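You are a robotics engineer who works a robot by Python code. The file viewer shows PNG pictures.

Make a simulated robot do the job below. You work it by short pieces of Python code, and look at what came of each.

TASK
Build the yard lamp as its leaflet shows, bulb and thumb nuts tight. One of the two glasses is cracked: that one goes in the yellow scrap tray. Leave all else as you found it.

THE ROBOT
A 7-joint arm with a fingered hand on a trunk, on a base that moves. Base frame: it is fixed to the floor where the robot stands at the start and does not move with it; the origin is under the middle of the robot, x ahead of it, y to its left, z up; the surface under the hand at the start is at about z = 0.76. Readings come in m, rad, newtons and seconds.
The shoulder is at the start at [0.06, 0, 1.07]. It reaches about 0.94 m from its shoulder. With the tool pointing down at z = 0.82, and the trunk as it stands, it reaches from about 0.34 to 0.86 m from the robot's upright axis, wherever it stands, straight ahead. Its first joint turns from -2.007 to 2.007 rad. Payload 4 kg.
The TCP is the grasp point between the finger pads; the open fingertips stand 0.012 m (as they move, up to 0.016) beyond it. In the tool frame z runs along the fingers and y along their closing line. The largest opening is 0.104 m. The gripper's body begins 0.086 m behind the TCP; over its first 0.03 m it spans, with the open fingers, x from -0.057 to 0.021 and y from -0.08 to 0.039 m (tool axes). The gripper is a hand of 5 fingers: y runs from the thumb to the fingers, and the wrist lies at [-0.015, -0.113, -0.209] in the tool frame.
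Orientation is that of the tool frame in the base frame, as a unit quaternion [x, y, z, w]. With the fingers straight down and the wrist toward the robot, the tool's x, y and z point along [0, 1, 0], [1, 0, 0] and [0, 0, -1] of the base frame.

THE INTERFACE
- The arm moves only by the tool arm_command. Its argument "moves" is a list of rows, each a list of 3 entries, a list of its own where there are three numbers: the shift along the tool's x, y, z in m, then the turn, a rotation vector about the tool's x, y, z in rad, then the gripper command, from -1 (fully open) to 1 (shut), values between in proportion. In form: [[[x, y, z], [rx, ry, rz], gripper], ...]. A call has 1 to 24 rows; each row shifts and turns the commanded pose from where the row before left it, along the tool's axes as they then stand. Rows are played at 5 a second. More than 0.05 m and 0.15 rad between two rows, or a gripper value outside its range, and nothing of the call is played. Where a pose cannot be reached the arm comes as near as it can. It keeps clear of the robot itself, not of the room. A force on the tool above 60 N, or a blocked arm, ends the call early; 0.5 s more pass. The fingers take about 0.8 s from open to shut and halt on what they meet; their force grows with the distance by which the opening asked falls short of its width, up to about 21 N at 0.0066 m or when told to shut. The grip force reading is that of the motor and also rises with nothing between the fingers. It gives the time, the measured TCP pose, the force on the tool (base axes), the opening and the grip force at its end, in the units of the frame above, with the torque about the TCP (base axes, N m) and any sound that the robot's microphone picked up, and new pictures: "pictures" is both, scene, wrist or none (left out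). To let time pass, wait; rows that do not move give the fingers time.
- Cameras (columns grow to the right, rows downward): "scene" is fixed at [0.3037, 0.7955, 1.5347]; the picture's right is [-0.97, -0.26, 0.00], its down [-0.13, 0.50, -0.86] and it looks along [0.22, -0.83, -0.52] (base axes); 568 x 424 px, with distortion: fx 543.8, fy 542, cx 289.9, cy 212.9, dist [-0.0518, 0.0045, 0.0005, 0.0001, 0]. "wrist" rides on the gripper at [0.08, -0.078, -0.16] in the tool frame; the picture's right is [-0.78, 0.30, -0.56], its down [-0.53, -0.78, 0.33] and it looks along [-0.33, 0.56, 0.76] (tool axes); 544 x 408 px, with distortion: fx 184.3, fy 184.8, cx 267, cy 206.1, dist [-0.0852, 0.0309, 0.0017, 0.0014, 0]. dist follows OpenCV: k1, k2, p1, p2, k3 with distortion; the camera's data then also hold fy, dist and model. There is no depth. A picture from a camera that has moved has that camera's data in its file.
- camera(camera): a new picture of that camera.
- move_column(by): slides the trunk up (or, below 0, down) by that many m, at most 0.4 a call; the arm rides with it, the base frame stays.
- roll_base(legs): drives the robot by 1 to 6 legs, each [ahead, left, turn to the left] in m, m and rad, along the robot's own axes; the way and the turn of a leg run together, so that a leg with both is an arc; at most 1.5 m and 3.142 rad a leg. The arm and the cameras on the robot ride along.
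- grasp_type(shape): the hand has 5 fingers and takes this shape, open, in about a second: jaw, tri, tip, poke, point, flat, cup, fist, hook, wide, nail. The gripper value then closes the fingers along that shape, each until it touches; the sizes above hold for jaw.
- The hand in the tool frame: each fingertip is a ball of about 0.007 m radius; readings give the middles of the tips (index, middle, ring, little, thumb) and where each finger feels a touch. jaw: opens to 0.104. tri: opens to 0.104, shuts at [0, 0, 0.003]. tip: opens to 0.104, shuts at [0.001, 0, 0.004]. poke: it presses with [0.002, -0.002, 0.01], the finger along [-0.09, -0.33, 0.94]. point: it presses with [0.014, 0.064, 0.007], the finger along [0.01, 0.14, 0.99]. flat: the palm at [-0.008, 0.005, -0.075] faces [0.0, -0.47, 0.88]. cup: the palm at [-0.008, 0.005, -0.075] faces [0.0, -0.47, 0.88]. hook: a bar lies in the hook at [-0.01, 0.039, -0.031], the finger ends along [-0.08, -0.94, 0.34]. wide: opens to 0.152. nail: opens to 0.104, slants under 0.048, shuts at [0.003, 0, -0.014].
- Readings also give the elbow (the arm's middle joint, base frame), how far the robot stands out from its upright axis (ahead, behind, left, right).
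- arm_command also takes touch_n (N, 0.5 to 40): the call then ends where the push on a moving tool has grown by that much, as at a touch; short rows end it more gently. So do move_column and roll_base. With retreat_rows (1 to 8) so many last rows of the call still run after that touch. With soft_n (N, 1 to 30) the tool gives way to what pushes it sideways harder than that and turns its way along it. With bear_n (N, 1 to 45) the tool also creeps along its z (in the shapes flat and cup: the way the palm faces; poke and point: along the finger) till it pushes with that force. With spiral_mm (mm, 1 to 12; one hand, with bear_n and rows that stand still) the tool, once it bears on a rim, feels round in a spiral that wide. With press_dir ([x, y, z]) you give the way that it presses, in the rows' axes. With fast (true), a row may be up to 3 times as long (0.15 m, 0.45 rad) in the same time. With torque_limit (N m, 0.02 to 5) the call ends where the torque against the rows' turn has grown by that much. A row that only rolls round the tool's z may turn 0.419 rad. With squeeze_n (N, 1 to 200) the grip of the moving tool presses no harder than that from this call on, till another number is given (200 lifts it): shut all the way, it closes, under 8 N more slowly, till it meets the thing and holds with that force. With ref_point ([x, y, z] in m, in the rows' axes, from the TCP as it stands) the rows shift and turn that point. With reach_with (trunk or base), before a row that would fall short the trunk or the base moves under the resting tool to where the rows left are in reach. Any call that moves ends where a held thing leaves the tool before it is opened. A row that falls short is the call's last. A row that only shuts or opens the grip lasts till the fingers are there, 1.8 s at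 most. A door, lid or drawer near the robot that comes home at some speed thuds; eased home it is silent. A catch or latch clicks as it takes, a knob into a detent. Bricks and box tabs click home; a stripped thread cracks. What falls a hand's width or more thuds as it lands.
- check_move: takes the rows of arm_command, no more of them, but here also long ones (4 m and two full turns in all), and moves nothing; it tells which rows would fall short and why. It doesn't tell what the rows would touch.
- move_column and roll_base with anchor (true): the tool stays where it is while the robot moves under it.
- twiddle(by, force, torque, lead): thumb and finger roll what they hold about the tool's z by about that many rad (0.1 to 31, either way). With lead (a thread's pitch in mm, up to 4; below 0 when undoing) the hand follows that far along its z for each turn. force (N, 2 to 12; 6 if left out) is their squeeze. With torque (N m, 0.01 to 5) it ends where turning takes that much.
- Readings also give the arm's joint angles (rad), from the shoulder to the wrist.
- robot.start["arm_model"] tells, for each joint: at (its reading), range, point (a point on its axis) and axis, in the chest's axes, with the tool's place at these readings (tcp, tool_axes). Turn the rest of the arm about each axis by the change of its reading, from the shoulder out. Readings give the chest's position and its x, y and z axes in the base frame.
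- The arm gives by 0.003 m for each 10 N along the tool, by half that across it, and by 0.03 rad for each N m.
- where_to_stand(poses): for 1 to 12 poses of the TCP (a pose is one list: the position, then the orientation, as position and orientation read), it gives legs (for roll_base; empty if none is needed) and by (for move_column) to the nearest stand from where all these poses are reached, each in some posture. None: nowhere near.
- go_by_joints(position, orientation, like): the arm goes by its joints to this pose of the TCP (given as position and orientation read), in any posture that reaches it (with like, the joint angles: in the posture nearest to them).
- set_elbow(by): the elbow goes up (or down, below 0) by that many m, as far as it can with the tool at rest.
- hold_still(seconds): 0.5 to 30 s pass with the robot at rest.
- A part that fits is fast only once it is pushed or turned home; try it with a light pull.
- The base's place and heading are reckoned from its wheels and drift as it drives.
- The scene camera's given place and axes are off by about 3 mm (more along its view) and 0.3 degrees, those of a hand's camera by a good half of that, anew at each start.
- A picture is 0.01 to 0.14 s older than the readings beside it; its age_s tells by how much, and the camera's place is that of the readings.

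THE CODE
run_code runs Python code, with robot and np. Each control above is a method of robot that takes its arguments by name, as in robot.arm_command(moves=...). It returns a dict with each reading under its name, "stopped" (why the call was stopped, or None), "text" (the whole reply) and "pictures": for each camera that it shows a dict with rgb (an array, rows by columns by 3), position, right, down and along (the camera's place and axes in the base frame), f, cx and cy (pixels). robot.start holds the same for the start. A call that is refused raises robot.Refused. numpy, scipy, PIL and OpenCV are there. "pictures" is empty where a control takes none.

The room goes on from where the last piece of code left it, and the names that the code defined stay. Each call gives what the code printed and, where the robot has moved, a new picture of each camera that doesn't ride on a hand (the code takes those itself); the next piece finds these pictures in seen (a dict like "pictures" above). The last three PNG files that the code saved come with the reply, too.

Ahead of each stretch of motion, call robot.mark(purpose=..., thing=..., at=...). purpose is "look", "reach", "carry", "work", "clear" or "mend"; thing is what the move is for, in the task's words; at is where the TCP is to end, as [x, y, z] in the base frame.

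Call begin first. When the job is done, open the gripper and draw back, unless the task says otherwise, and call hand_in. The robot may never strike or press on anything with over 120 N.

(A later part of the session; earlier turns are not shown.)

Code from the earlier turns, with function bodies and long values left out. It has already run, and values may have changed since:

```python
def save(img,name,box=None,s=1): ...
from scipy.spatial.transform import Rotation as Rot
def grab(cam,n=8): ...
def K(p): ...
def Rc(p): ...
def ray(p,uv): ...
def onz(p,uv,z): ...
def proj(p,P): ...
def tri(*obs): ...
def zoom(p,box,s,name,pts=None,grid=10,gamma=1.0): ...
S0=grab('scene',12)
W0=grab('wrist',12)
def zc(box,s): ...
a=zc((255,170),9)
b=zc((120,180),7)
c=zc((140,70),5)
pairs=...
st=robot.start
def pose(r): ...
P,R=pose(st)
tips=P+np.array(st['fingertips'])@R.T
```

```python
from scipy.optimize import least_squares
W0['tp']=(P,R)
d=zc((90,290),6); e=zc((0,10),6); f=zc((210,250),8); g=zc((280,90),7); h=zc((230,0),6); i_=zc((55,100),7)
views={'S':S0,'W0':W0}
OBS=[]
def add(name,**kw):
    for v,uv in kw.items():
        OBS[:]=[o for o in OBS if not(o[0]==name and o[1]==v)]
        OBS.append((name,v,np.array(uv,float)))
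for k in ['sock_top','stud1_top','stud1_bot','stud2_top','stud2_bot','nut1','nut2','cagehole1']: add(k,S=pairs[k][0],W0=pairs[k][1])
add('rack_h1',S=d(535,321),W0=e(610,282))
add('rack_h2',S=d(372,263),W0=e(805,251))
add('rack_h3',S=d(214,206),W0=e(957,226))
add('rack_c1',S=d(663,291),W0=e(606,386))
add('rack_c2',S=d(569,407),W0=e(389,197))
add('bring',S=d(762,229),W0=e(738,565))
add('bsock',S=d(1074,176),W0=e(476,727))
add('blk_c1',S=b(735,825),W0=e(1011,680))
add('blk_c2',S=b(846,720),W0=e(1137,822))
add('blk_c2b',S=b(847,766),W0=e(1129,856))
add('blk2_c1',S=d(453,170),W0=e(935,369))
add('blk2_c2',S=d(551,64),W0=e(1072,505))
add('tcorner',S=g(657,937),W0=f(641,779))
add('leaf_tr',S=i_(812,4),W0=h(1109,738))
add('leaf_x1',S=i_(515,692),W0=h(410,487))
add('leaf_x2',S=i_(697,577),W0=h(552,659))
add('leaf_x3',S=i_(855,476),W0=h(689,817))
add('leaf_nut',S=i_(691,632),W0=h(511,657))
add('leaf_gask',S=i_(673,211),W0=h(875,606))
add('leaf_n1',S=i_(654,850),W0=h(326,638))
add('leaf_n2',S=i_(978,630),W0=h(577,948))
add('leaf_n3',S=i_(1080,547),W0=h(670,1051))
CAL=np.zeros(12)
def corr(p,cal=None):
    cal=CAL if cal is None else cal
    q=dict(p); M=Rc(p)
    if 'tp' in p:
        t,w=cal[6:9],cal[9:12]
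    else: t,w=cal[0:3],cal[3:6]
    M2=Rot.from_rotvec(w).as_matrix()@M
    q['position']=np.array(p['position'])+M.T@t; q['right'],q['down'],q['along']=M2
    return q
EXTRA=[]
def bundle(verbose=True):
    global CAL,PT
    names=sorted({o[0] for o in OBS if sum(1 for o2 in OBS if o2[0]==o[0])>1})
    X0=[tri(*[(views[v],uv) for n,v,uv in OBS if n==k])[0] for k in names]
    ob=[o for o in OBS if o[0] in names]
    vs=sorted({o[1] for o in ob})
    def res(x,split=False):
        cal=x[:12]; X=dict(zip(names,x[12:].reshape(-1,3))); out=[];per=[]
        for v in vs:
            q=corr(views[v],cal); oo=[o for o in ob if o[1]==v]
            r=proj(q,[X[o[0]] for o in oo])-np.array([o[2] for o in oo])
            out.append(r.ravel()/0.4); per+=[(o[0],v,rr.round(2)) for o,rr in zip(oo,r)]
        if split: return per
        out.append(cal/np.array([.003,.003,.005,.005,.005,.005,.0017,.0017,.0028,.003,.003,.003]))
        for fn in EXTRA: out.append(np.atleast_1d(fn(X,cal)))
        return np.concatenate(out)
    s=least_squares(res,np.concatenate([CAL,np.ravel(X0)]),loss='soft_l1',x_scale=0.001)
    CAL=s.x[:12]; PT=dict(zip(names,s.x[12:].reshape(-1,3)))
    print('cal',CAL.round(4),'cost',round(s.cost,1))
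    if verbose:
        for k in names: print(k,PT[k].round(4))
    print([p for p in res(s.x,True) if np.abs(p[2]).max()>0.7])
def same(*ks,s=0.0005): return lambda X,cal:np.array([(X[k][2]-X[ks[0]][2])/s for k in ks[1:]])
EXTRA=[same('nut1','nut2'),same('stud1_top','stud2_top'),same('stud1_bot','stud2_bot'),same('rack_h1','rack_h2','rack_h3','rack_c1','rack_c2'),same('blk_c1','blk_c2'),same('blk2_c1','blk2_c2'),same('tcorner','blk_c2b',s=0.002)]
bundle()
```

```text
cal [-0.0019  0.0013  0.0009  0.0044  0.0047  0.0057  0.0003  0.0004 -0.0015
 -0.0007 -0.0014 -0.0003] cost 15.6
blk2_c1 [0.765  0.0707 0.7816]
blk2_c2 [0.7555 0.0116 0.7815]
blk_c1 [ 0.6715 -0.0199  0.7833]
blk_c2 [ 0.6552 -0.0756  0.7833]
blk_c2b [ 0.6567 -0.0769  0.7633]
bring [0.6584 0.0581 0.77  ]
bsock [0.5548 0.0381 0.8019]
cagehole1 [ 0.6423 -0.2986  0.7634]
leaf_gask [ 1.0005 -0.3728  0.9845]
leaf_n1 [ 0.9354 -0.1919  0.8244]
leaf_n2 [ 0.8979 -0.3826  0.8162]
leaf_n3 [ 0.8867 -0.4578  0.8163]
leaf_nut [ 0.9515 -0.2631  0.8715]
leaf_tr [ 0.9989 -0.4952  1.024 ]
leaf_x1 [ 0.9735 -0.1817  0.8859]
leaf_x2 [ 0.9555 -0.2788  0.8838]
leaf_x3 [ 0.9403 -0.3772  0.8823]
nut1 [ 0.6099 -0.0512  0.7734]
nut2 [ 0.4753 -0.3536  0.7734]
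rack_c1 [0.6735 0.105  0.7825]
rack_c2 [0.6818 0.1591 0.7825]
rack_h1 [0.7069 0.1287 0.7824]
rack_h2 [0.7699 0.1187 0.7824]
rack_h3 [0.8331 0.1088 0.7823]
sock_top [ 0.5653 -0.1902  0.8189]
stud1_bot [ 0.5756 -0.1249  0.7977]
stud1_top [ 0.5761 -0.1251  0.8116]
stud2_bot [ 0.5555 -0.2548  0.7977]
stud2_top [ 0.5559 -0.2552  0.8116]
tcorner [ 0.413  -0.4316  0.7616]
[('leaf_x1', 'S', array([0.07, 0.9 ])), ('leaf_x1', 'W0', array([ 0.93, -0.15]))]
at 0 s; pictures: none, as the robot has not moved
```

```python
S=corr(S0); W=corr(W0)
def circ(c,r,z,n=36): 
    t=np.linspace(0,2*np.pi,n,endpoint=False); return np.c_[c[0]+r*np.cos(t),c[1]+r*np.sin(t),np.full(n,z)]
for k in ['bulb_dome','glass_dome','crack_dome','gasket']: print(k,tri((S,pairs[k][0]),(W,pairs[k][1])))
print('cage holes',onz(S,a(189,600),0.764),onz(S,a(379,382),0.764),'ring',onz(S,a(289,492),0.764))
for k,u in dict(gl=b(485,590),cr=b(590,425),traybot=b(893,390)).items(): print(k,onz(S,u,0.764).round(4))
for k,u in dict(t1=b(903,305),t2=b(1075,122),t3=b(752,52)).items(): print(k,onz(S,u,0.792).round(4))
print('tray corner',tri((S,b(600,205)),(W,c(808,430))))
def dia(p,u1,u2,X):
    o,d1=ray(p,u1);o,d2=ray(p,u2); return np.linalg.norm(np.array(X)-o)*np.arccos(d1@d2)
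print('bulb',dia(S,b(643,610),b(769,610),[.69,-.055,.84]))
print('glass',dia(S,b(373,400),b(553,395),[.805,-.135,.84]),'flange',dia(S,b(376,595),b(594,580),[.805,-.135,.764]))
print('nut',dia(S,b(921,830),b(1004,830),PT['nut1']))
print('sock',dia(S,a(278,700),a(433,700),PT['sock_top']),dia(S,a(293,700),a(418,700),PT['sock_top']),dia(S,a(269,755),a(441,755),PT['sock_top']))
print('cage ring',dia(S,a(148,495),a(432,490),[.63,-.36,.764]),dia(S,a(183,495),a(393,490),[.63,-.36,.764]),'knob',dia(S,a(246,140),a(329,140),[.63,-.36,.88]))
print('base',dia(S,a(132,840),a(577,840),[.565,-.19,.78]))
```

```text
bulb_dome (array([ 0.6906, -0.0542,  0.8379]), [0.0, 0.0])
glass_dome (array([ 0.8065, -0.1333,  0.8473]), [0.0015, 0.0015])
crack_dome (array([ 0.811 , -0.2331,  0.8479]), [0.0003, 0.0003])
gasket (array([ 0.8571, -0.0256,  0.7809]), [0.0004, 0.0004])
cage holes [ 0.6424612  -0.29821504  0.764     ] [ 0.62114433 -0.42704787  0.764     ] ring [ 0.63063003 -0.36022258  0.764     ]
gl [ 0.8055 -0.1313  0.764 ]
cr [ 0.8104 -0.2323  0.764 ]
traybot [ 0.7133 -0.283   0.764 ]
t1 [ 0.7132 -0.2971  0.792 ]
t2 [ 0.6922 -0.442   0.792 ]
t3 [ 0.8349 -0.4617  0.792 ]
tray corner (array([ 0.8314, -0.302 ,  0.8104]), [0.0018, 0.0018])
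bulb 0.037800650167986394
glass 0.05791193120608318 flange 0.07254192278568039
nut 0.02532200019647787
sock 0.03934767202067497 0.03173277348487112 0.043631759719629404
cage ring 0.08270710590838248 0.061170839349613856 knob 0.023150051358211073
base 0.11472204288919016
at 0 s; pictures: none, as the robot has not moved
```

```python
BC=np.array([0.5657,-0.1901]); BU=np.array([0.6897,-0.0535]); GL=np.array([0.8055,-0.132]); CR=np.array([0.8105,-0.2325]); GA=np.array([0.857,-0.0256]); CG=np.array([0.6318,-0.3626])
def model():
    L=[circ(BC,.0195,.819),circ(BC,.022,.805),circ(BC,.022,.7935),circ(BC,.047,.7935),circ(BC,.0572,.762),circ(BC,.0572,.781),
       circ(BU,.0188,.838),circ(BU,.0135,.7833),circ(BU,.008,.854,12),
       circ(GL,.036,.764),circ(GL,.0287,.847),circ(GL,.012,.866,12),circ(CR,.036,.764),circ(CR,.0287,.847),circ(CR,.012,.866,12),
       circ(GA,.038,.781),circ(GA,.021,.781),circ(CG,.041,.764),circ(CG,.0305,.764),circ(CG,.0115,.886,12),circ(CG,.0115,.872,12),circ(CG,.035,.832),
       circ(PT['nut1'],.0125,.7734,16),circ(PT['nut2'],.0125,.7734,16)]
    return np.vstack(L)
M=model()
zoom(S0,(255,170,365,295),9,'a.png',pts=proj(S,M))
zoom(S0,(120,180,280,325),7,'b.png',pts=proj(S,M))
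zoom(W0,(140,70,320,260),6,'c.png',pts=proj(W,M))
```

```text
at 0 s; pictures: a.png, b.png, c.png
```

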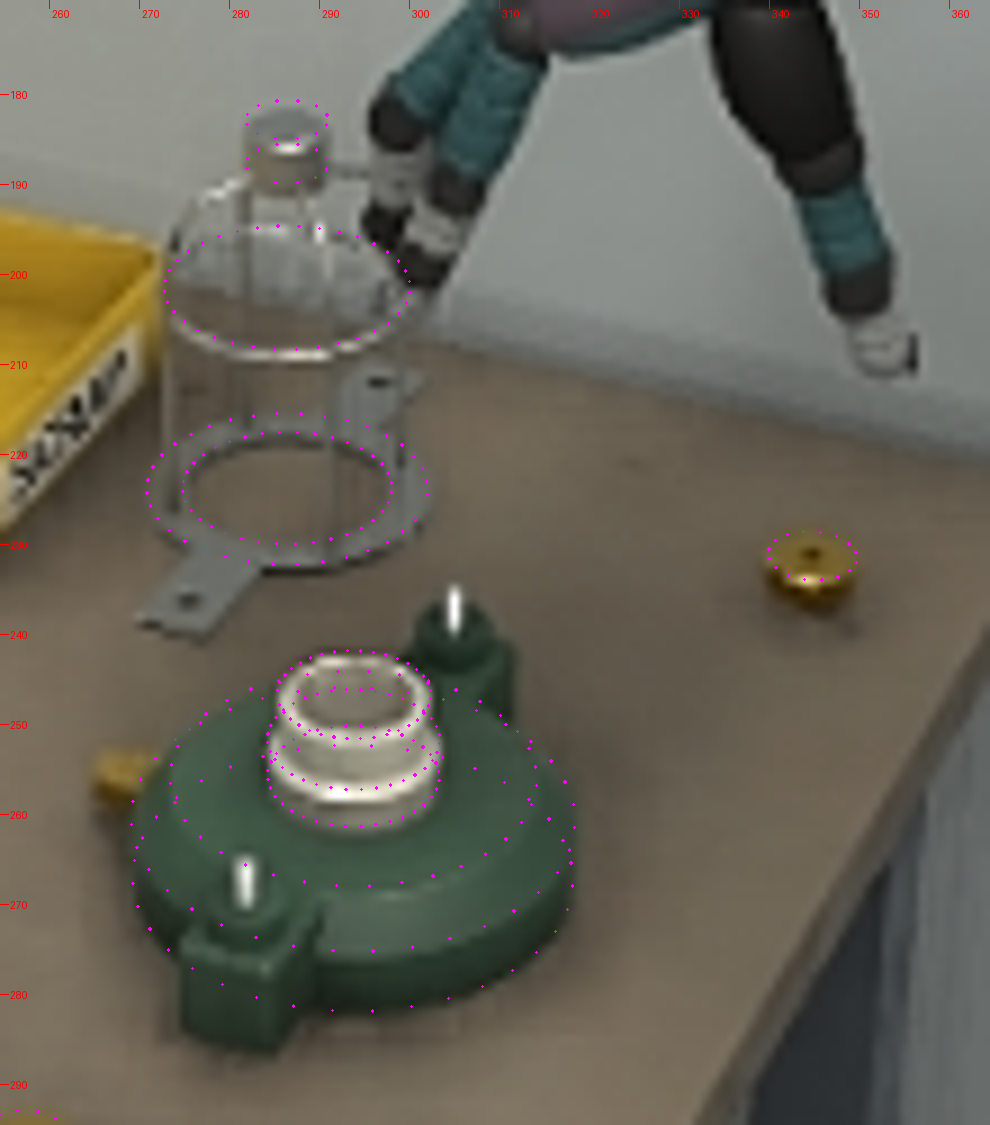

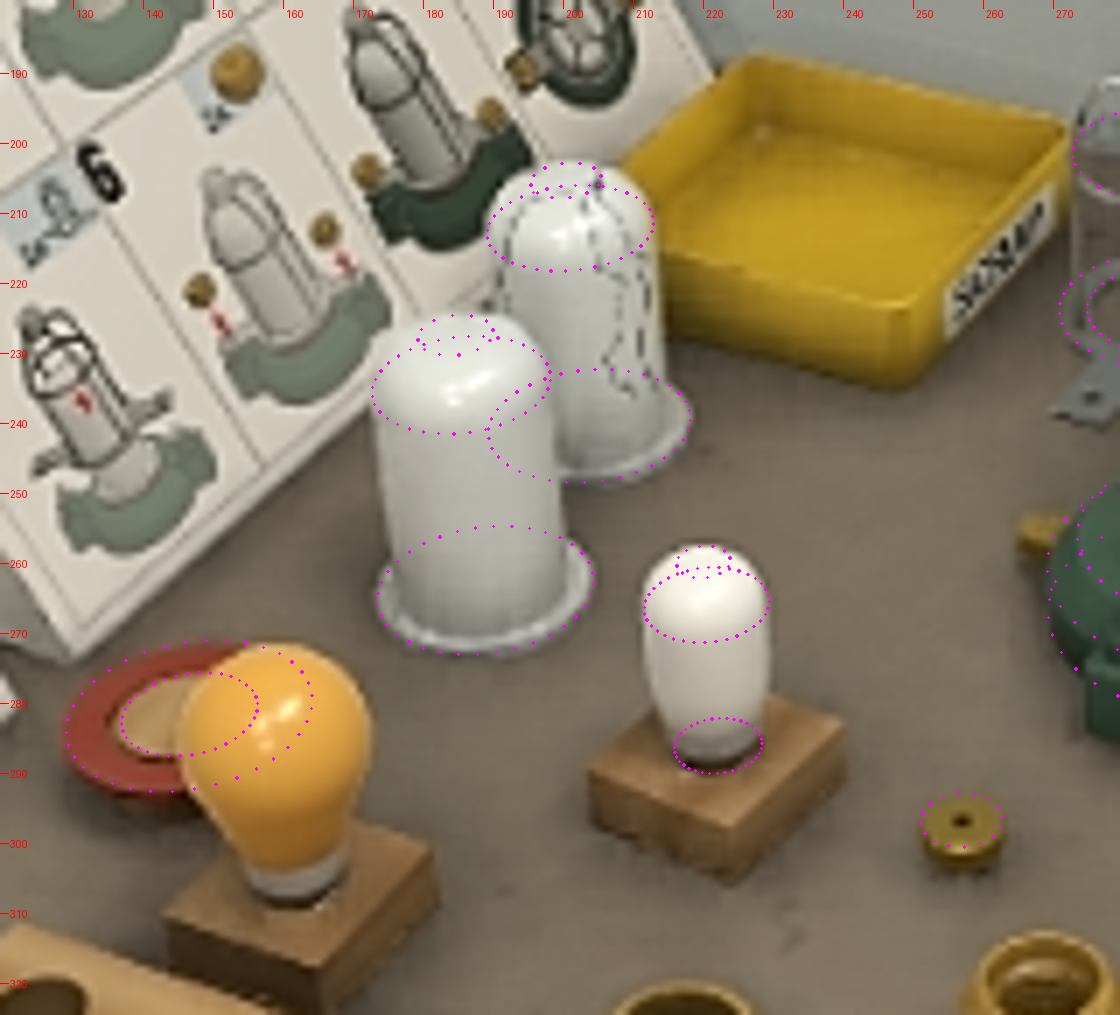

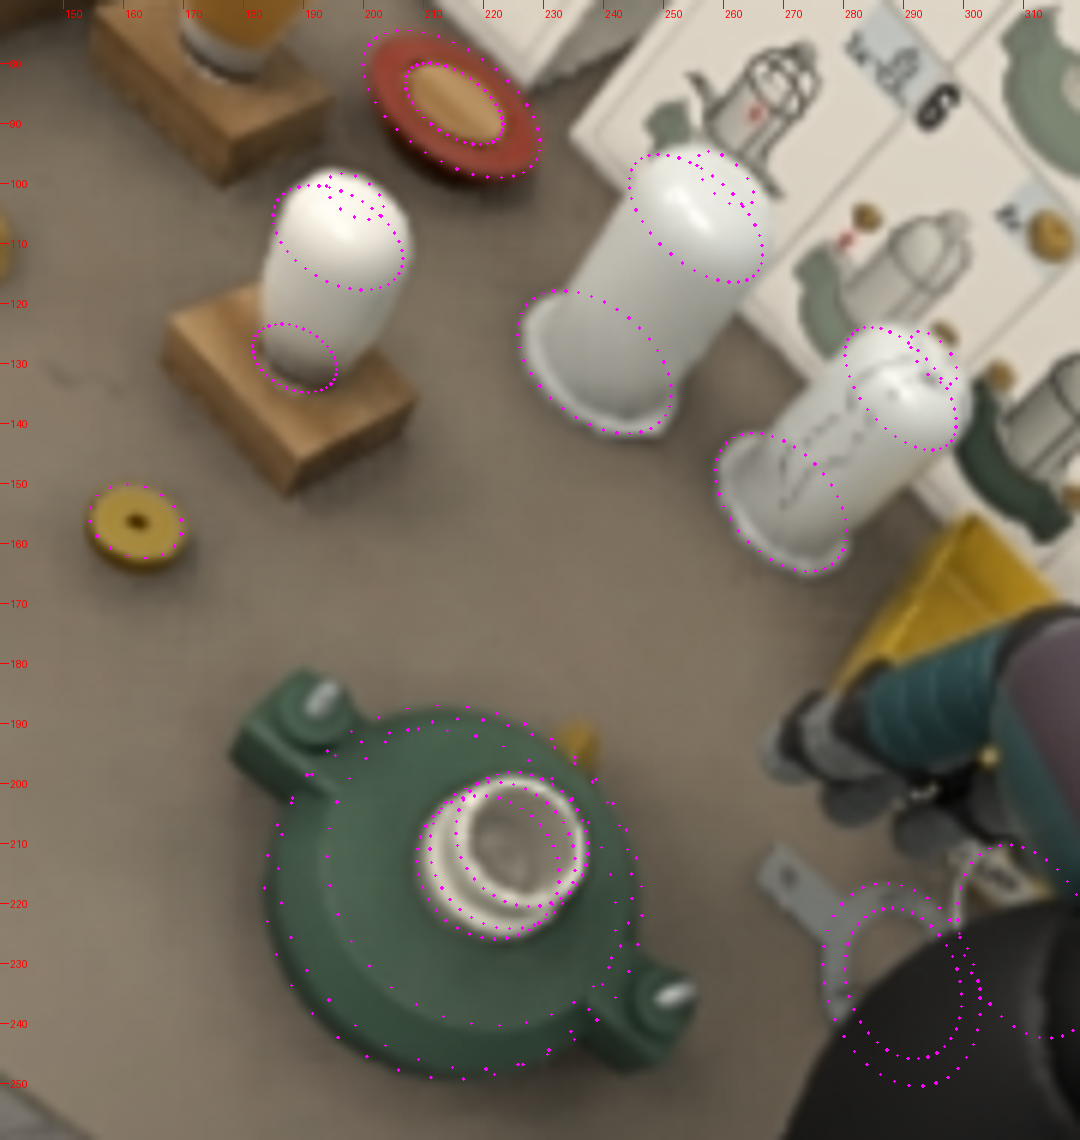

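```python
from scipy.spatial.transform import Slerp
def Rz(psi):
    p=np.radians(psi); y=np.array([np.cos(p),np.sin(p),0]); z=np.array([0,0,-1.]); return np.c_[np.cross(y,z),y,z]
last=robot.start; grip=-1.0
def gcmd(gap): return float(np.clip(1-2*gap/0.104,-1,1))
def plan(wps,R1=None,g1=None,v=0.04,w=0.13,rad=0.04,start=None,rspan=(0,1),gspan=(0,1),g0=None,ease=True,nmin=1,turn=None):
    P0,R0=start if start is not None else pose(last)
    g0=grip if g0 is None else g0; g1=g0 if g1 is None else g1
    R1=R0 if R1 is None else R1
    pts=[P0]+[np.array(p,float) for p in wps]; dense=[pts[0]]
    for i in range(1,len(pts)-1):
        A,B,C=pts[i-1:i+2]; la=np.linalg.norm(A-B); lc=np.linalg.norm(C-B)
        p0=B+(A-B)/la*min(rad,la*.5); p2=B+(C-B)/lc*min(rad,lc*.5)
        for t in np.linspace(0,1,12): dense.append((1-t)**2*p0+2*t*(1-t)*B+t*t*p2)
    dense.append(pts[-1]); dense=np.array(dense)
    s=np.r_[0,np.cumsum(np.linalg.norm(np.diff(dense,axis=0),axis=1))]; L=s[-1]
    rv=Rot.from_matrix(R1@R0.T).as_rotvec()
    if turn is not None and np.sign(rv[2])!=np.sign(turn): rv=rv*(1-2*np.pi/np.linalg.norm(rv))
    ang=np.linalg.norm(rv)
    n0=max(L/v,ang/w/(rspan[1]-rspan[0]),nmin)
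    if ease and n0>2:
        n=int(np.ceil(n0+1.5)); wts=np.ones(n); wts[0]=.5; wts[-1]=.3; wts[-2]=.7
    else: n=int(np.ceil(n0)); wts=np.ones(n)
    u=np.cumsum(wts)/wts.sum(); rows=[]; Pp,Rp=P0,R0
    for t in u:
        Pn=np.array([np.interp(t*L,s,dense[:,k]) for k in range(3)]) if L>1e-9 else P0
        tr=np.clip((t-rspan[0])/(rspan[1]-rspan[0]),0,1); tg=np.clip((t-gspan[0])/(gspan[1]-gspan[0]),0,1)
        Rn=Rot.from_rotvec(rv*tr).as_matrix()@R0
        rows.append([(Rp.T@(Pn-Pp)).tolist(),Rot.from_matrix(Rp.T@Rn).as_rotvec().tolist(),float(g0+(g1-g0)*tg)])
        Pp,Rp=Pn,Rn
    return rows
def show(r):
    P,R=pose(r); print('stopped:',r['stopped'],'| t',r['t'],'pos',r['position'],'psi %.1f'%np.degrees(np.arctan2(R[1,1],R[0,1])),'z',R[:,2].round(3),'F',r['wrist_force'],'M',r['moment'],'gap',r['finger_gap'],'gf',r['gripper_force'])
    known=('t:','position','orientation','wrist_force','moment','finger_gap','gripper_force','shape','elbow','trunk travel','robot x','stands out','chest')
    print('   '+' | '.join(l for l in r['text'].split('\n') if not l.startswith(known)))
def run(rows,**kw):
    global last,grip
    for i in range(0,len(rows),24):
        r=robot.arm_command(moves=rows[i:i+24],**kw); last=r; grip=rows[i:i+24][-1][2]
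        if r['stopped']: break
    show(r); return r
def do(fn,**kw):
    global last
    last=fn(**kw); show(last); return last
def wview(name,n=8):
    p=grab('wrist',n); p['tp']=pose(last); views[name]=p; return p
def chk(P,R):
    rows=plan([P],R,v=1,w=3,ease=False)
    print(np.round(P,3),robot.check_move(moves=rows)['text'])
chk([*CR,0.90],Rz(-16)); chk([*CR,0.829],Rz(-16)); chk([0.762,-0.36,0.833],Rz(-25))
chk([*GA,0.783],Rz(0)); chk([*GA,0.85],Rz(0))
for ps in (171,150,-165): chk([0.576,-0.125,0.82],Rz(ps))
chk([0.556,-0.255,0.82],Rz(-9))
```

```text
[ 0.81  -0.232  0.9  ] every row is in reach
fingertips at the last pose, as now bent (base frame): [[0.867, -0.243, 0.898], [0.864, -0.26, 0.897], [0.859, -0.276, 0.901], [0.853, -0.29, 0.92], [0.753, -0.217, 0.899]]
[ 0.81  -0.232  0.829] every row is in reach
fingertips at the last pose, as now bent (base frame): [[0.867, -0.243, 0.827], [0.864, -0.26, 0.826], [0.859, -0.276, 0.83], [0.853, -0.29, 0.849], [0.753, -0.217, 0.828]]
[ 0.762 -0.36   0.833] every row is in reach
fingertips at the last pose, as now bent (base frame): [[0.817, -0.38, 0.831], [0.81, -0.396, 0.83], [0.803, -0.411, 0.834], [0.795, -0.424, 0.853], [0.708, -0.336, 0.832]]
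[ 0.857 -0.026  0.783] every row is in reach
fingertips at the last pose, as now bent (base frame): [[0.914, -0.02, 0.781], [0.915, -0.037, 0.78], [0.915, -0.054, 0.784], [0.913, -0.069, 0.803], [0.797, -0.026, 0.782]]
[ 0.857 -0.026  0.85 ] every row is in reach
fingertips at the last pose, as now bent (base frame): [[0.914, -0.02, 0.848], [0.915, -0.037, 0.847], [0.915, -0.054, 0.851], [0.913, -0.069, 0.87], [0.797, -0.026, 0.849]]
[ 0.576 -0.125  0.82 ] every row is in reach
fingertips at the last pose, as now bent (base frame): [[0.517, -0.122, 0.818], [0.519, -0.106, 0.817], [0.522, -0.089, 0.821], [0.526, -0.074, 0.84], [0.634, -0.135, 0.819]]
[ 0.576 -0.125  0.82 ] every row is in reach
fingertips at the last pose, as now bent (base frame): [[0.522, -0.102, 0.818], [0.53, -0.087, 0.817], [0.538, -0.072, 0.821], [0.548, -0.06, 0.84], [0.627, -0.155, 0.819]]
[ 0.576 -0.125  0.82 ] every row is in reach
fingertips at the last pose, as now bent (base frame): [[0.521, -0.146, 0.818], [0.516, -0.13, 0.817], [0.511, -0.114, 0.821], [0.509, -0.099, 0.84], [0.632, -0.11, 0.819]]
[ 0.556 -0.255  0.82 ] every row is in reach
fingertips at the last pose, as now bent (base frame): [[0.614, -0.259, 0.818], [0.612, -0.276, 0.817], [0.609, -0.292, 0.821], [0.605, -0.307, 0.84], [0.497, -0.246, 0.819]]
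at 0 s; pictures: scene
```

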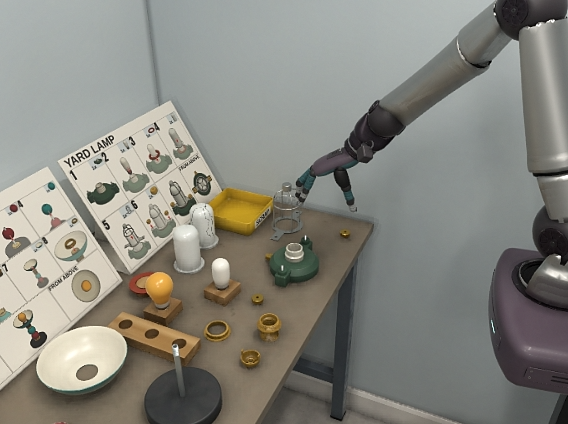

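```python
robot.mark(purpose='reach',thing='cracked glass',at=[*CR,0.829])
do(robot.grasp_type,shape='tri')
run(plan([[0.76,-0.229,0.92],[*CR,0.895]],Rz(-16)))
W1=wview('W1'); S1=grab('scene',6)
P,R=pose(last); tips=P+np.array(last['fingertips'])@R.T
zoom(W1,(0,0,544,408),2,'a.png',pts=proj(corr(W1),M),grid=50)
zoom(S1,(150,90,330,280),6,'b.png',pts=proj(corr(S1),tips))
```

```text
stopped: None | t 0.9 pos [0.4967, -0.2168, 0.9292] psi 0.0 z [ 0.  0. -1.] F [0.9, 0.7, -0.2] M [0.0, 0.04, 0.0] gap 0.1023 gf 0.1
   fingertips: [[0.0081, 0.0581, 0.0033], [-0.0093, 0.059, 0.0039], [-0.0255, -0.0076, -0.0514], [-0.0363, -0.008, -0.0549], [0.0004, -0.0596, 0.0011]] | joint angles: [0.663, 0.443, 0.049, 1.911, 0.972, 0.414, -1.461]
stopped: None | t 4.2 pos [0.8108, -0.2315, 0.8954] psi -15.9 z [-0.004  0.002 -1.   ] F [0.2, 0.2, 0.0] M [0.0, -0.01, -0.02] gap 0.1023 gf 0.0
   fingertips: [[0.0081, 0.0581, 0.0033], [-0.0093, 0.059, 0.0039], [-0.0246, -0.0067, -0.0547], [-0.036, -0.0079, -0.0609], [0.0007, -0.0596, 0.0021]] | joint angles: [0.194, 1.264, -0.489, 0.569, 0.632, 0.744, -0.258] | joints allow a turn about the tool's z of: [0.698, -0.524]
at 4 s; pictures: scene, a.png, b.png
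```

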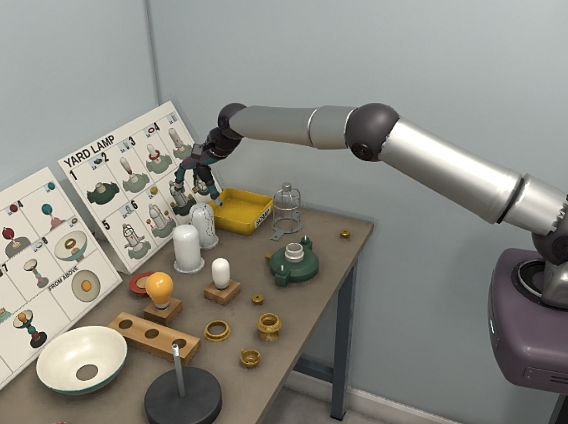

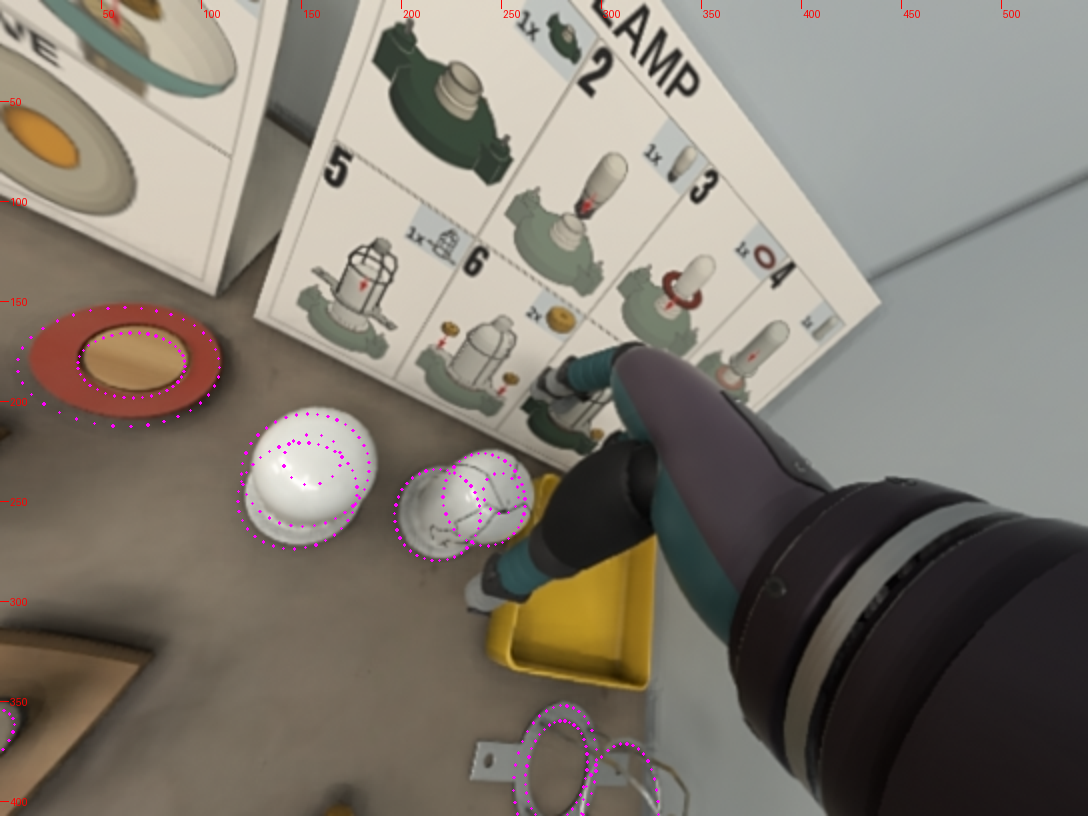

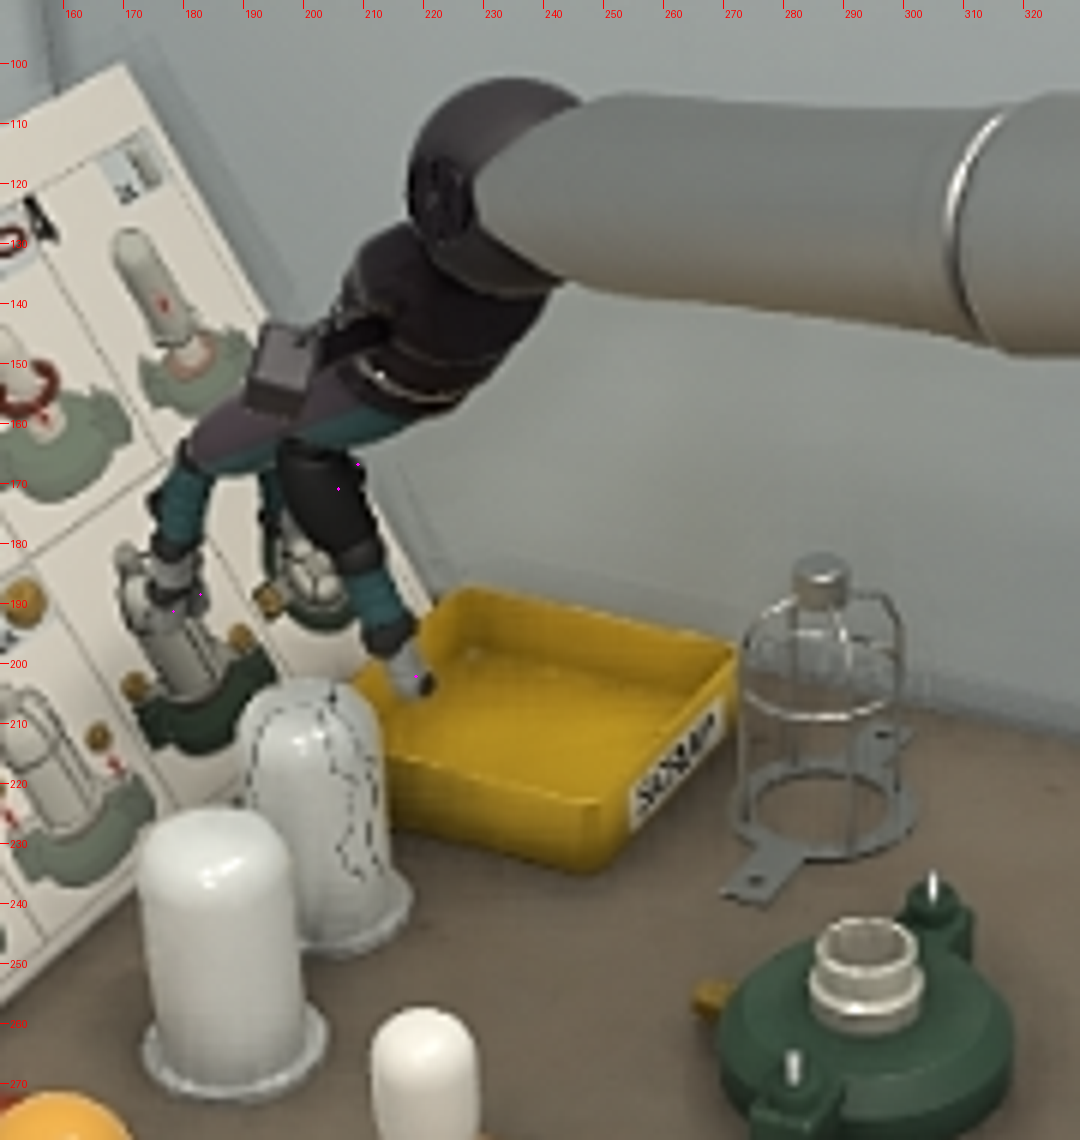

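```python
zoom(W1,(120,0,300,220),6,'a.png')
zoom(W1,(270,30,450,220),6,'b.png')
zoom(W1,(180,200,360,408),6,'c.png',pts=proj(corr(W1),M))
```

```text
at 4 s; pictures: a.png, b.png, c.png
```

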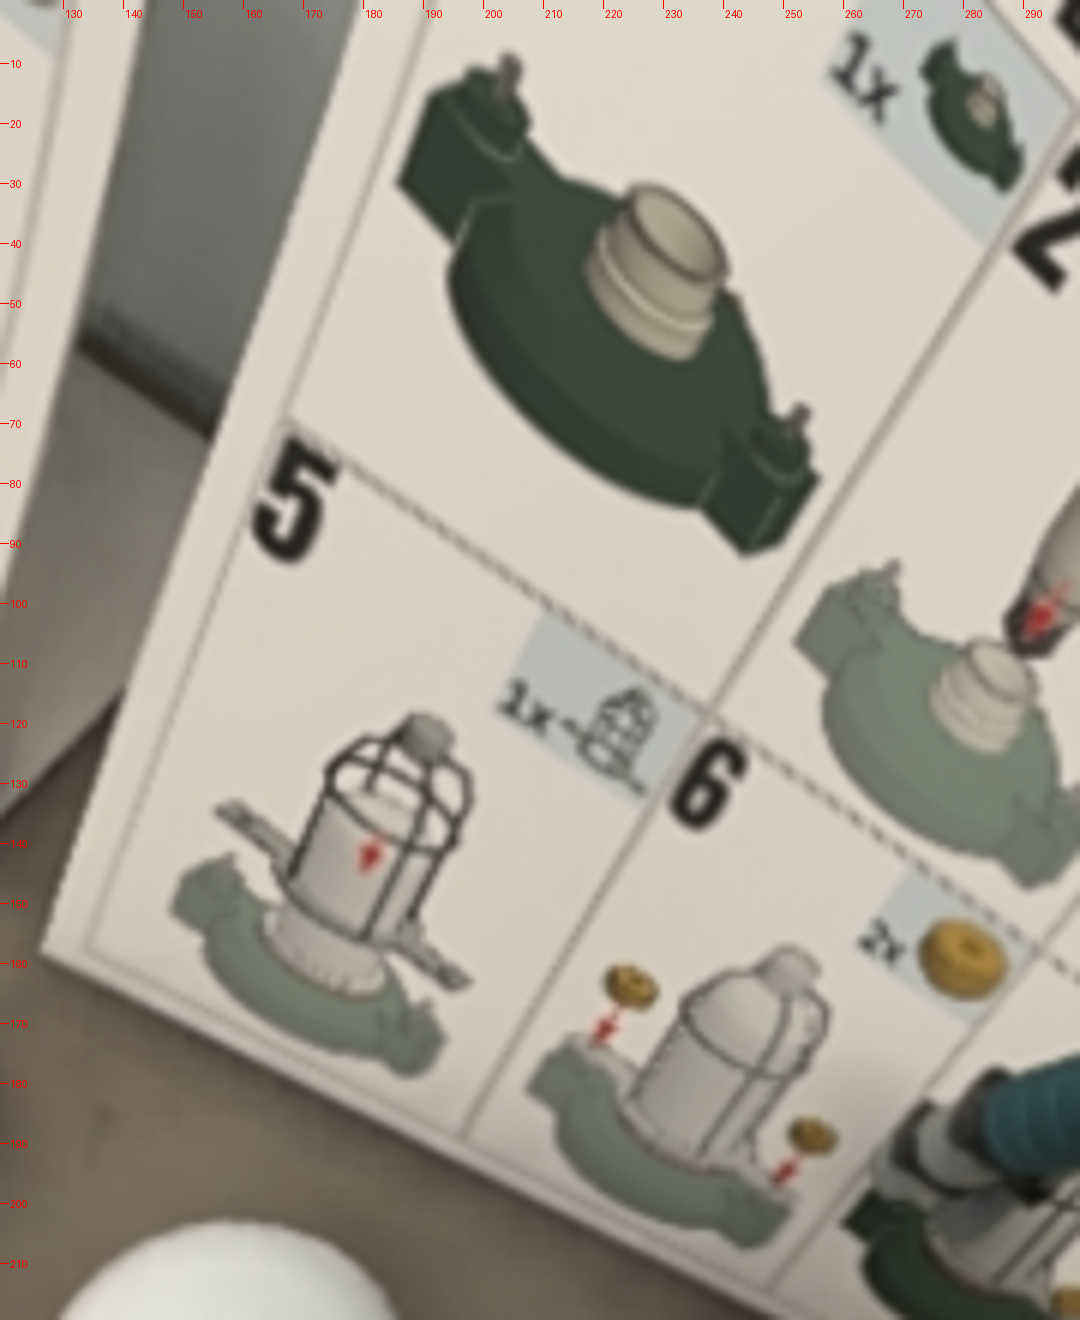

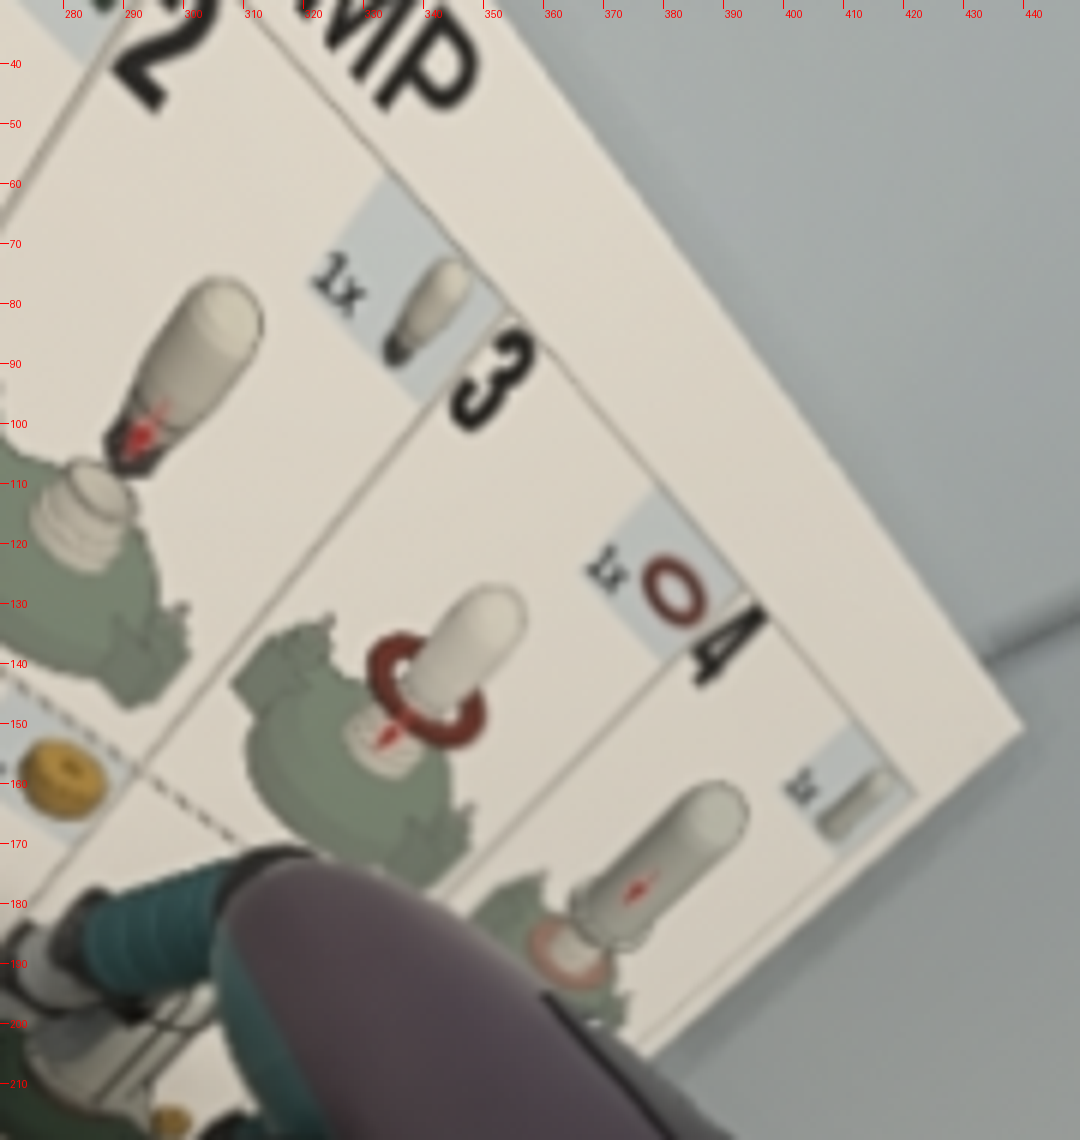

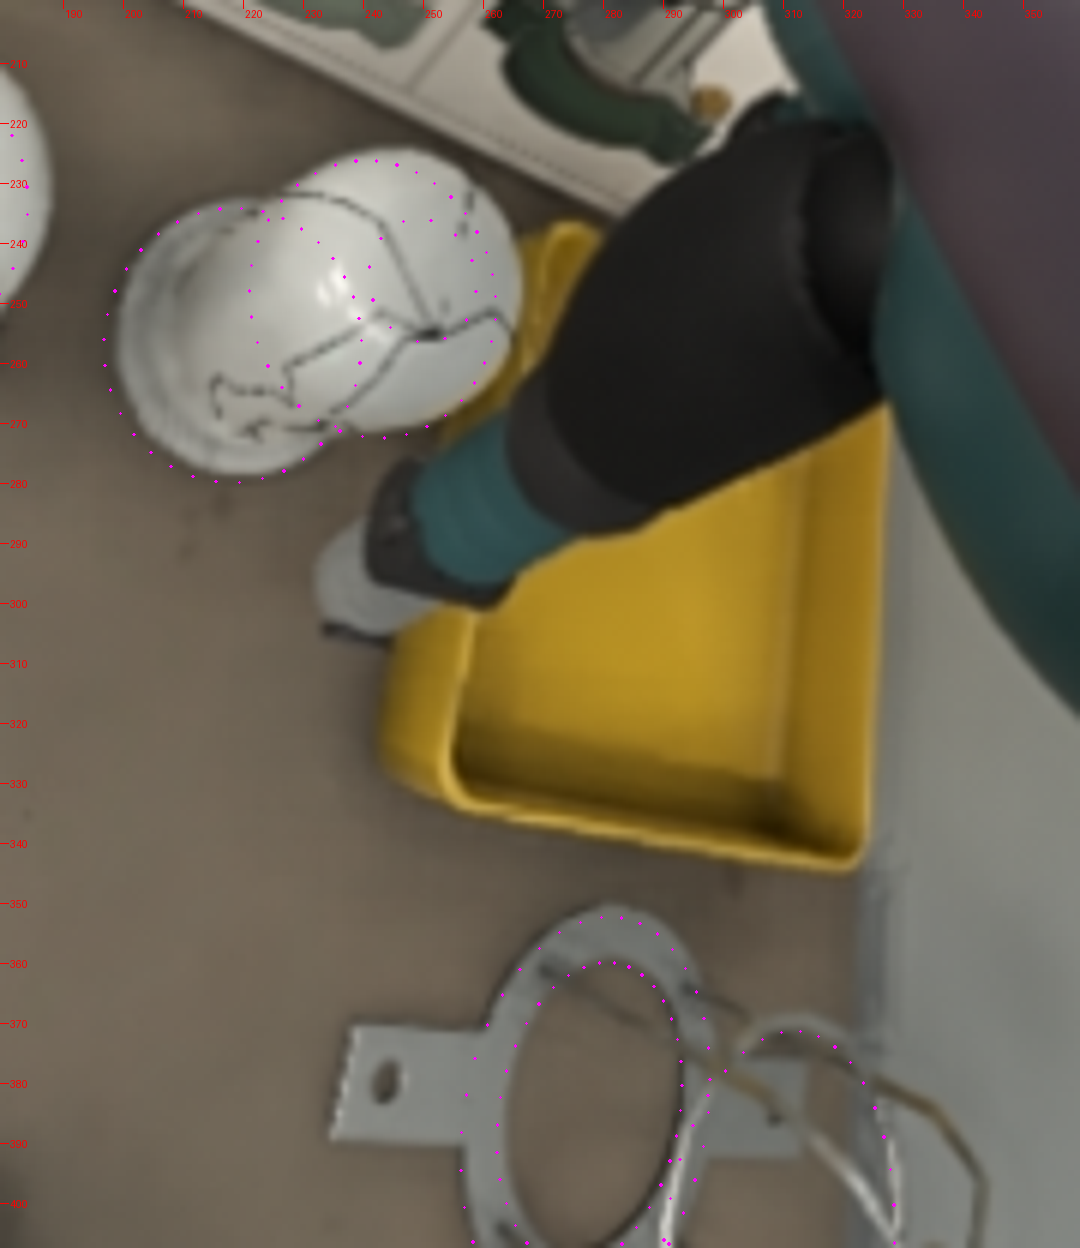

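```python
z1=zc((120,0),6); z2=zc((270,30),6); z3=zc((180,200),6)
add('leaf_x1',W1=z1(706,714)); add('leaf_x2',W1=z2(133,770)); add('leaf_nut',W1=z1(962,958)); add('leaf_gask',W1=z2(674,591)); add('leaf_tr',W1=z2(1026,728))
add('leaf_n1',W1=z1(630,987)); add('leaf_n4',W1=z1(812,1136),S=i_(779,790),W0=c(788,277)); add('leaf_n5',W1=z3(711,102),S=i_(945,674),W0=h(535,917))
add('cagehole1',W1=z3(386,1082)); add('cagehole2',W1=z3(774,1117),S=a(379,382))
add('leaf_bl',W1=z1(40,953),W0=h(30,551)); add('leaf_ar',W1=z1(371,855),W0=h(215,533),S=i_(539,961))
add('blk_c3',W1=(152/2-.5,655/2-.5),W0=e(1257,757))
EXTRA+= [same('cagehole1','cagehole2'),same('blk_c1','blk_c3')]
bundle()
S=corr(S0);W=corr(W0);V=corr(W1)
print('tray',[onz(V,z3(*u),0.797).round(4) for u in [(447,803),(860,868),(556,222)]])
print('hole dia',dia(V,z3(388,1060),z3(384,1104),PT['cagehole1']))
zoom(W1,(0,140,280,290),4,'a.png',pts=proj(V,M))
```

```text
cal [-0.0022  0.0032 -0.0025  0.0021  0.0046  0.0016  0.0012  0.0013 -0.0009
 -0.0017 -0.0045 -0.002 ] cost 28.4
blk2_c1 [0.7677 0.0691 0.781 ]
blk2_c2 [0.758  0.0099 0.7809]
blk_c1 [ 0.6739 -0.0217  0.7819]
blk_c2 [ 0.6574 -0.0776  0.782 ]
blk_c2b [ 0.6587 -0.0789  0.7624]
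blk_c3 [ 0.7147 -0.0945  0.7816]
bring [0.6607 0.0567 0.769 ]
bsock [0.5565 0.0369 0.8006]
cagehole1 [ 0.6439 -0.3011  0.7634]
cagehole2 [ 0.62   -0.4304  0.7636]
leaf_ar [ 0.9465 -0.1266  0.8214]
leaf_bl [ 0.9217 -0.0634  0.7663]
leaf_gask [ 1.0022 -0.3765  0.9871]
leaf_n1 [ 0.9381 -0.1948  0.825 ]
leaf_n2 [ 0.8999 -0.3861  0.817 ]
leaf_n3 [ 0.8884 -0.4615  0.8173]
leaf_n4 [ 0.9213 -0.2566  0.8174]
leaf_n5 [ 0.9026 -0.3598  0.8118]
leaf_nut [ 0.9541 -0.2663  0.8724]
leaf_tr [ 1.0001 -0.4987  1.0267]
leaf_x1 [ 0.974  -0.1821  0.885 ]
leaf_x2 [ 0.9573 -0.2811  0.8841]
leaf_x3 [ 0.9423 -0.3808  0.8834]
nut1 [ 0.6117 -0.053   0.7723]
nut2 [ 0.4759 -0.3564  0.7723]
rack_c1 [0.6758 0.1038 0.7816]
rack_c2 [0.6843 0.1581 0.7815]
rack_h1 [0.7094 0.1275 0.7816]
rack_h2 [0.7728 0.1174 0.7816]
rack_h3 [0.8363 0.1073 0.7816]
sock_top [ 0.5664 -0.1924  0.8181]
stud1_bot [ 0.577  -0.1269  0.7968]
stud1_top [ 0.5774 -0.1271  0.8108]
stud2_bot [ 0.5566 -0.2573  0.7968]
stud2_top [ 0.557  -0.2578  0.8108]
tcorner [ 0.4133 -0.4345  0.7605]
[('leaf_x1', 'S', array([0.46, 2.24])), ('leaf_x2', 'S', array([0.08, 1.04])), ('cagehole2', 'S', array([0.75, 0.1 ])), ('blk_c3', 'W0', array([ 1.66, -0.21]))]
tray [array([ 0.7082, -0.2914,  0.797 ]), array([ 0.6867, -0.4334,  0.797 ]), array([ 0.8547, -0.3123,  0.797 ])]
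hole dia 0.007852051624512829
at 4 s; pictures: a.png
```

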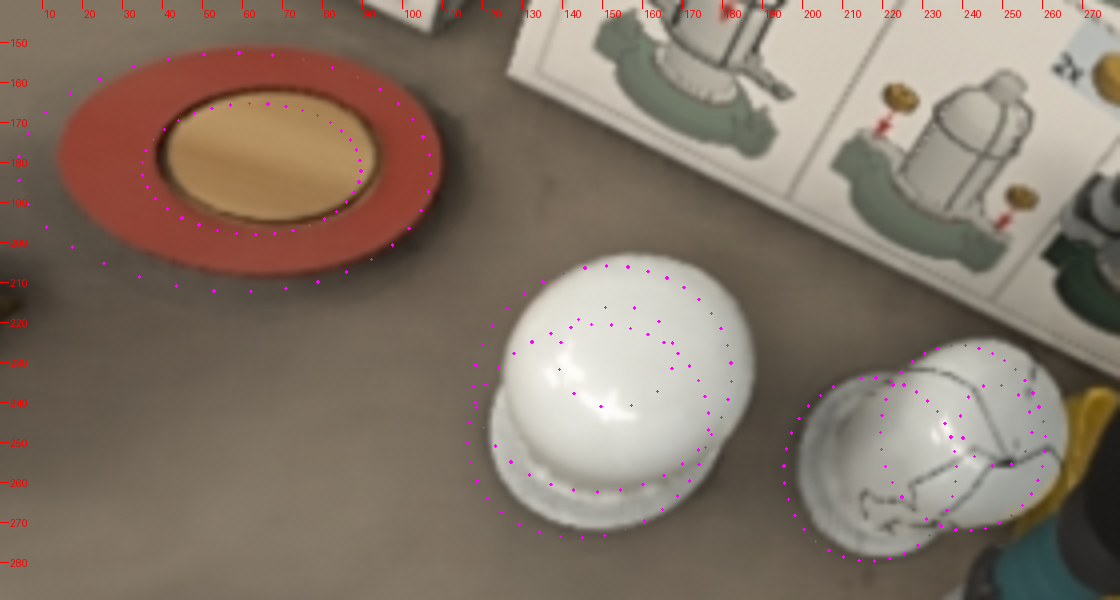

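```python
def fitcirc(obs,x0,fix={}):
    # obs: list of (cam, pixel list); x=(cx,cy,z,r)
    rays=[(ray(p,uv),p['f']) for p,L in obs for uv in L]
    free=[k for k in range(4) if k not in fix]
    def full(y):
        x=np.array(x0,float); x[free]=y
        for k,v in fix.items(): x[k]=v
        return x
    def res(y):
        x=full(y); out=[]
        for (o,dv),f_ in rays:
            t=(x[2]-o[2])/dv[2]; Q=o+t*dv; n=Q[:2]-x[:2]; e=np.linalg.norm(n)-x[3]; n=n/np.linalg.norm(n)
            tang=np.array([-n[1],n[0],0]); nn=np.cross(tang,dv); nn/=np.linalg.norm(nn)
            out.append(e*abs(nn[:2]@n)/t*f_)
        return np.array(out)
    s=least_squares(res,np.array(x0,float)[free],x_scale=0.001,loss='soft_l1',f_scale=.5)
    print(full(s.x).round(4),'rms px',np.sqrt(np.mean(res(s.x)**2)).round(2)); return full(s.x)
q=zc((0,140),4)
go=fitcirc([(V,[q(58,158),q(100,88),q(250,47),q(390,83),q(442,160),q(390,240),q(260,275),q(120,240)]),(W,[zc((140,70),6)(*u) for u in [(368,65),(400,33),(470,55),(537,140),(500,178),(420,148)]]),(S,[b(63,733),b(110,667),b(200,645),b(140,792),b(85,774)])],[.86,-.028,.781,.036])
gi=fitcirc([(V,[q(155,158),q(268,86),q(381,157),q(272,225),q(185,110),q(190,205)])],[.86,-.028,.781,.022],{2:go[2]})
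gf=fitcirc([(V,[q(489,430),q(505,480),q(550,518),q(600,529),q(660,512),q(700,475)]),(S,[b(376,597),b(400,634),b(470,653),b(560,628),b(594,578)]),(W,[c(436,280),c(455,330),c(520,363),c(562,330)])],[.808,-.135,.764,.035])
cf=fitcirc([(V,[z3(117,330),z3(140,255),z3(200,207),z3(140,420),z3(240,474),z3(310,455)]),(S,[b(693,415),b(670,455),b(600,480)]),(W,[c(599,400),c(620,450),c(670,478),c(706,455)])],[.813,-.235,.764,.035])
gd=fitcirc([(V,[q(503,390),q(520,320),q(570,270),q(640,254),q(715,285),q(754,365),q(730,435),q(670,483),q(600,492),q(530,460)])],[.808,-.135,.847,.0287],{2:.846})
cd=fitcirc([(V,[z3(300,178),z3(390,148),z3(480,185),z3(522,280),z3(490,380),z3(400,430)])],[.813,-.235,.847,.0287],{2:.846})
```

```text
[ 0.8622 -0.0272  0.7795  0.0372] rms px 0.23
[ 0.8628 -0.0264  0.7795  0.0227] rms px 0.12
[ 0.8092 -0.1364  0.7623  0.0358] rms px 0.25
[ 0.8135 -0.2376  0.7628  0.0365] rms px 0.15
[ 0.8083 -0.1367  0.846   0.0302] rms px 0.75
[ 0.8146 -0.2394  0.846   0.0306] rms px 0.54
at 4 s; pictures: none, as the robot has not moved
```

```python
CR=np.array([0.8137,-0.238]); GL=np.array([0.8088,-0.1364]); GA=np.array([0.8623,-0.027])
run(plan([[*CR,0.865],[*CR,0.831]],Rz(-16),g1=gcmd(0.085),v=0.025))
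run([[[0,0,0],[0,0,0],1.0]],squeeze_n=10)
W2=wview('W2',4)
zoom(W2,(130,110,400,360),4,'a.png',grid=20)
```

```text
stopped: None | t 5.7 pos [0.8133, -0.2379, 0.832] psi -16.0 z [ 0.004 -0.005 -1.   ] F [-0.5, 0.3, 0.8] M [0.03, -0.01, 0.02] gap 0.0849 gf 0.2
   fingertips: [[0.0088, 0.0493, 0.0051], [-0.0091, 0.0469, 0.0042], [-0.0243, -0.0067, -0.0565], [-0.0355, -0.0074, -0.062], [0.0005, -0.0462, 0.0036]] | joint angles: [0.216, 1.368, -0.456, 0.539, 0.637, 0.651, -0.279] | joints allow a turn about the tool's z of: [0.698, -0.349]
stopped: None | t 7.8 pos [0.8131, -0.2378, 0.8319] psi -16.0 z [ 0.004 -0.005 -1.   ] F [-0.9, 0.0, -0.8] M [-0.02, 0.03, 0.01] gap 0.0522 gf 10.6
   mean force: [-0.03, 0.17, 0.09] | fingertips: [[0.0088, 0.0282, 0.0046], [-0.0096, 0.028, 0.0033], [-0.0253, -0.0067, -0.057], [-0.0357, -0.0086, -0.0628], [0.0001, -0.0394, 0.0032]] | touch: [[0.0061, 0.0227, 0.0037], [-0.0075, 0.0233, 0.0035], -, -, [0.0004, -0.0337, 0.0024]] | joint angles: [0.216, 1.367, -0.456, 0.539, 0.637, 0.651, -0.279] | joints allow a turn about the tool's z of: [0.698, -0.349]
at 8 s; pictures: scene, a.png
```

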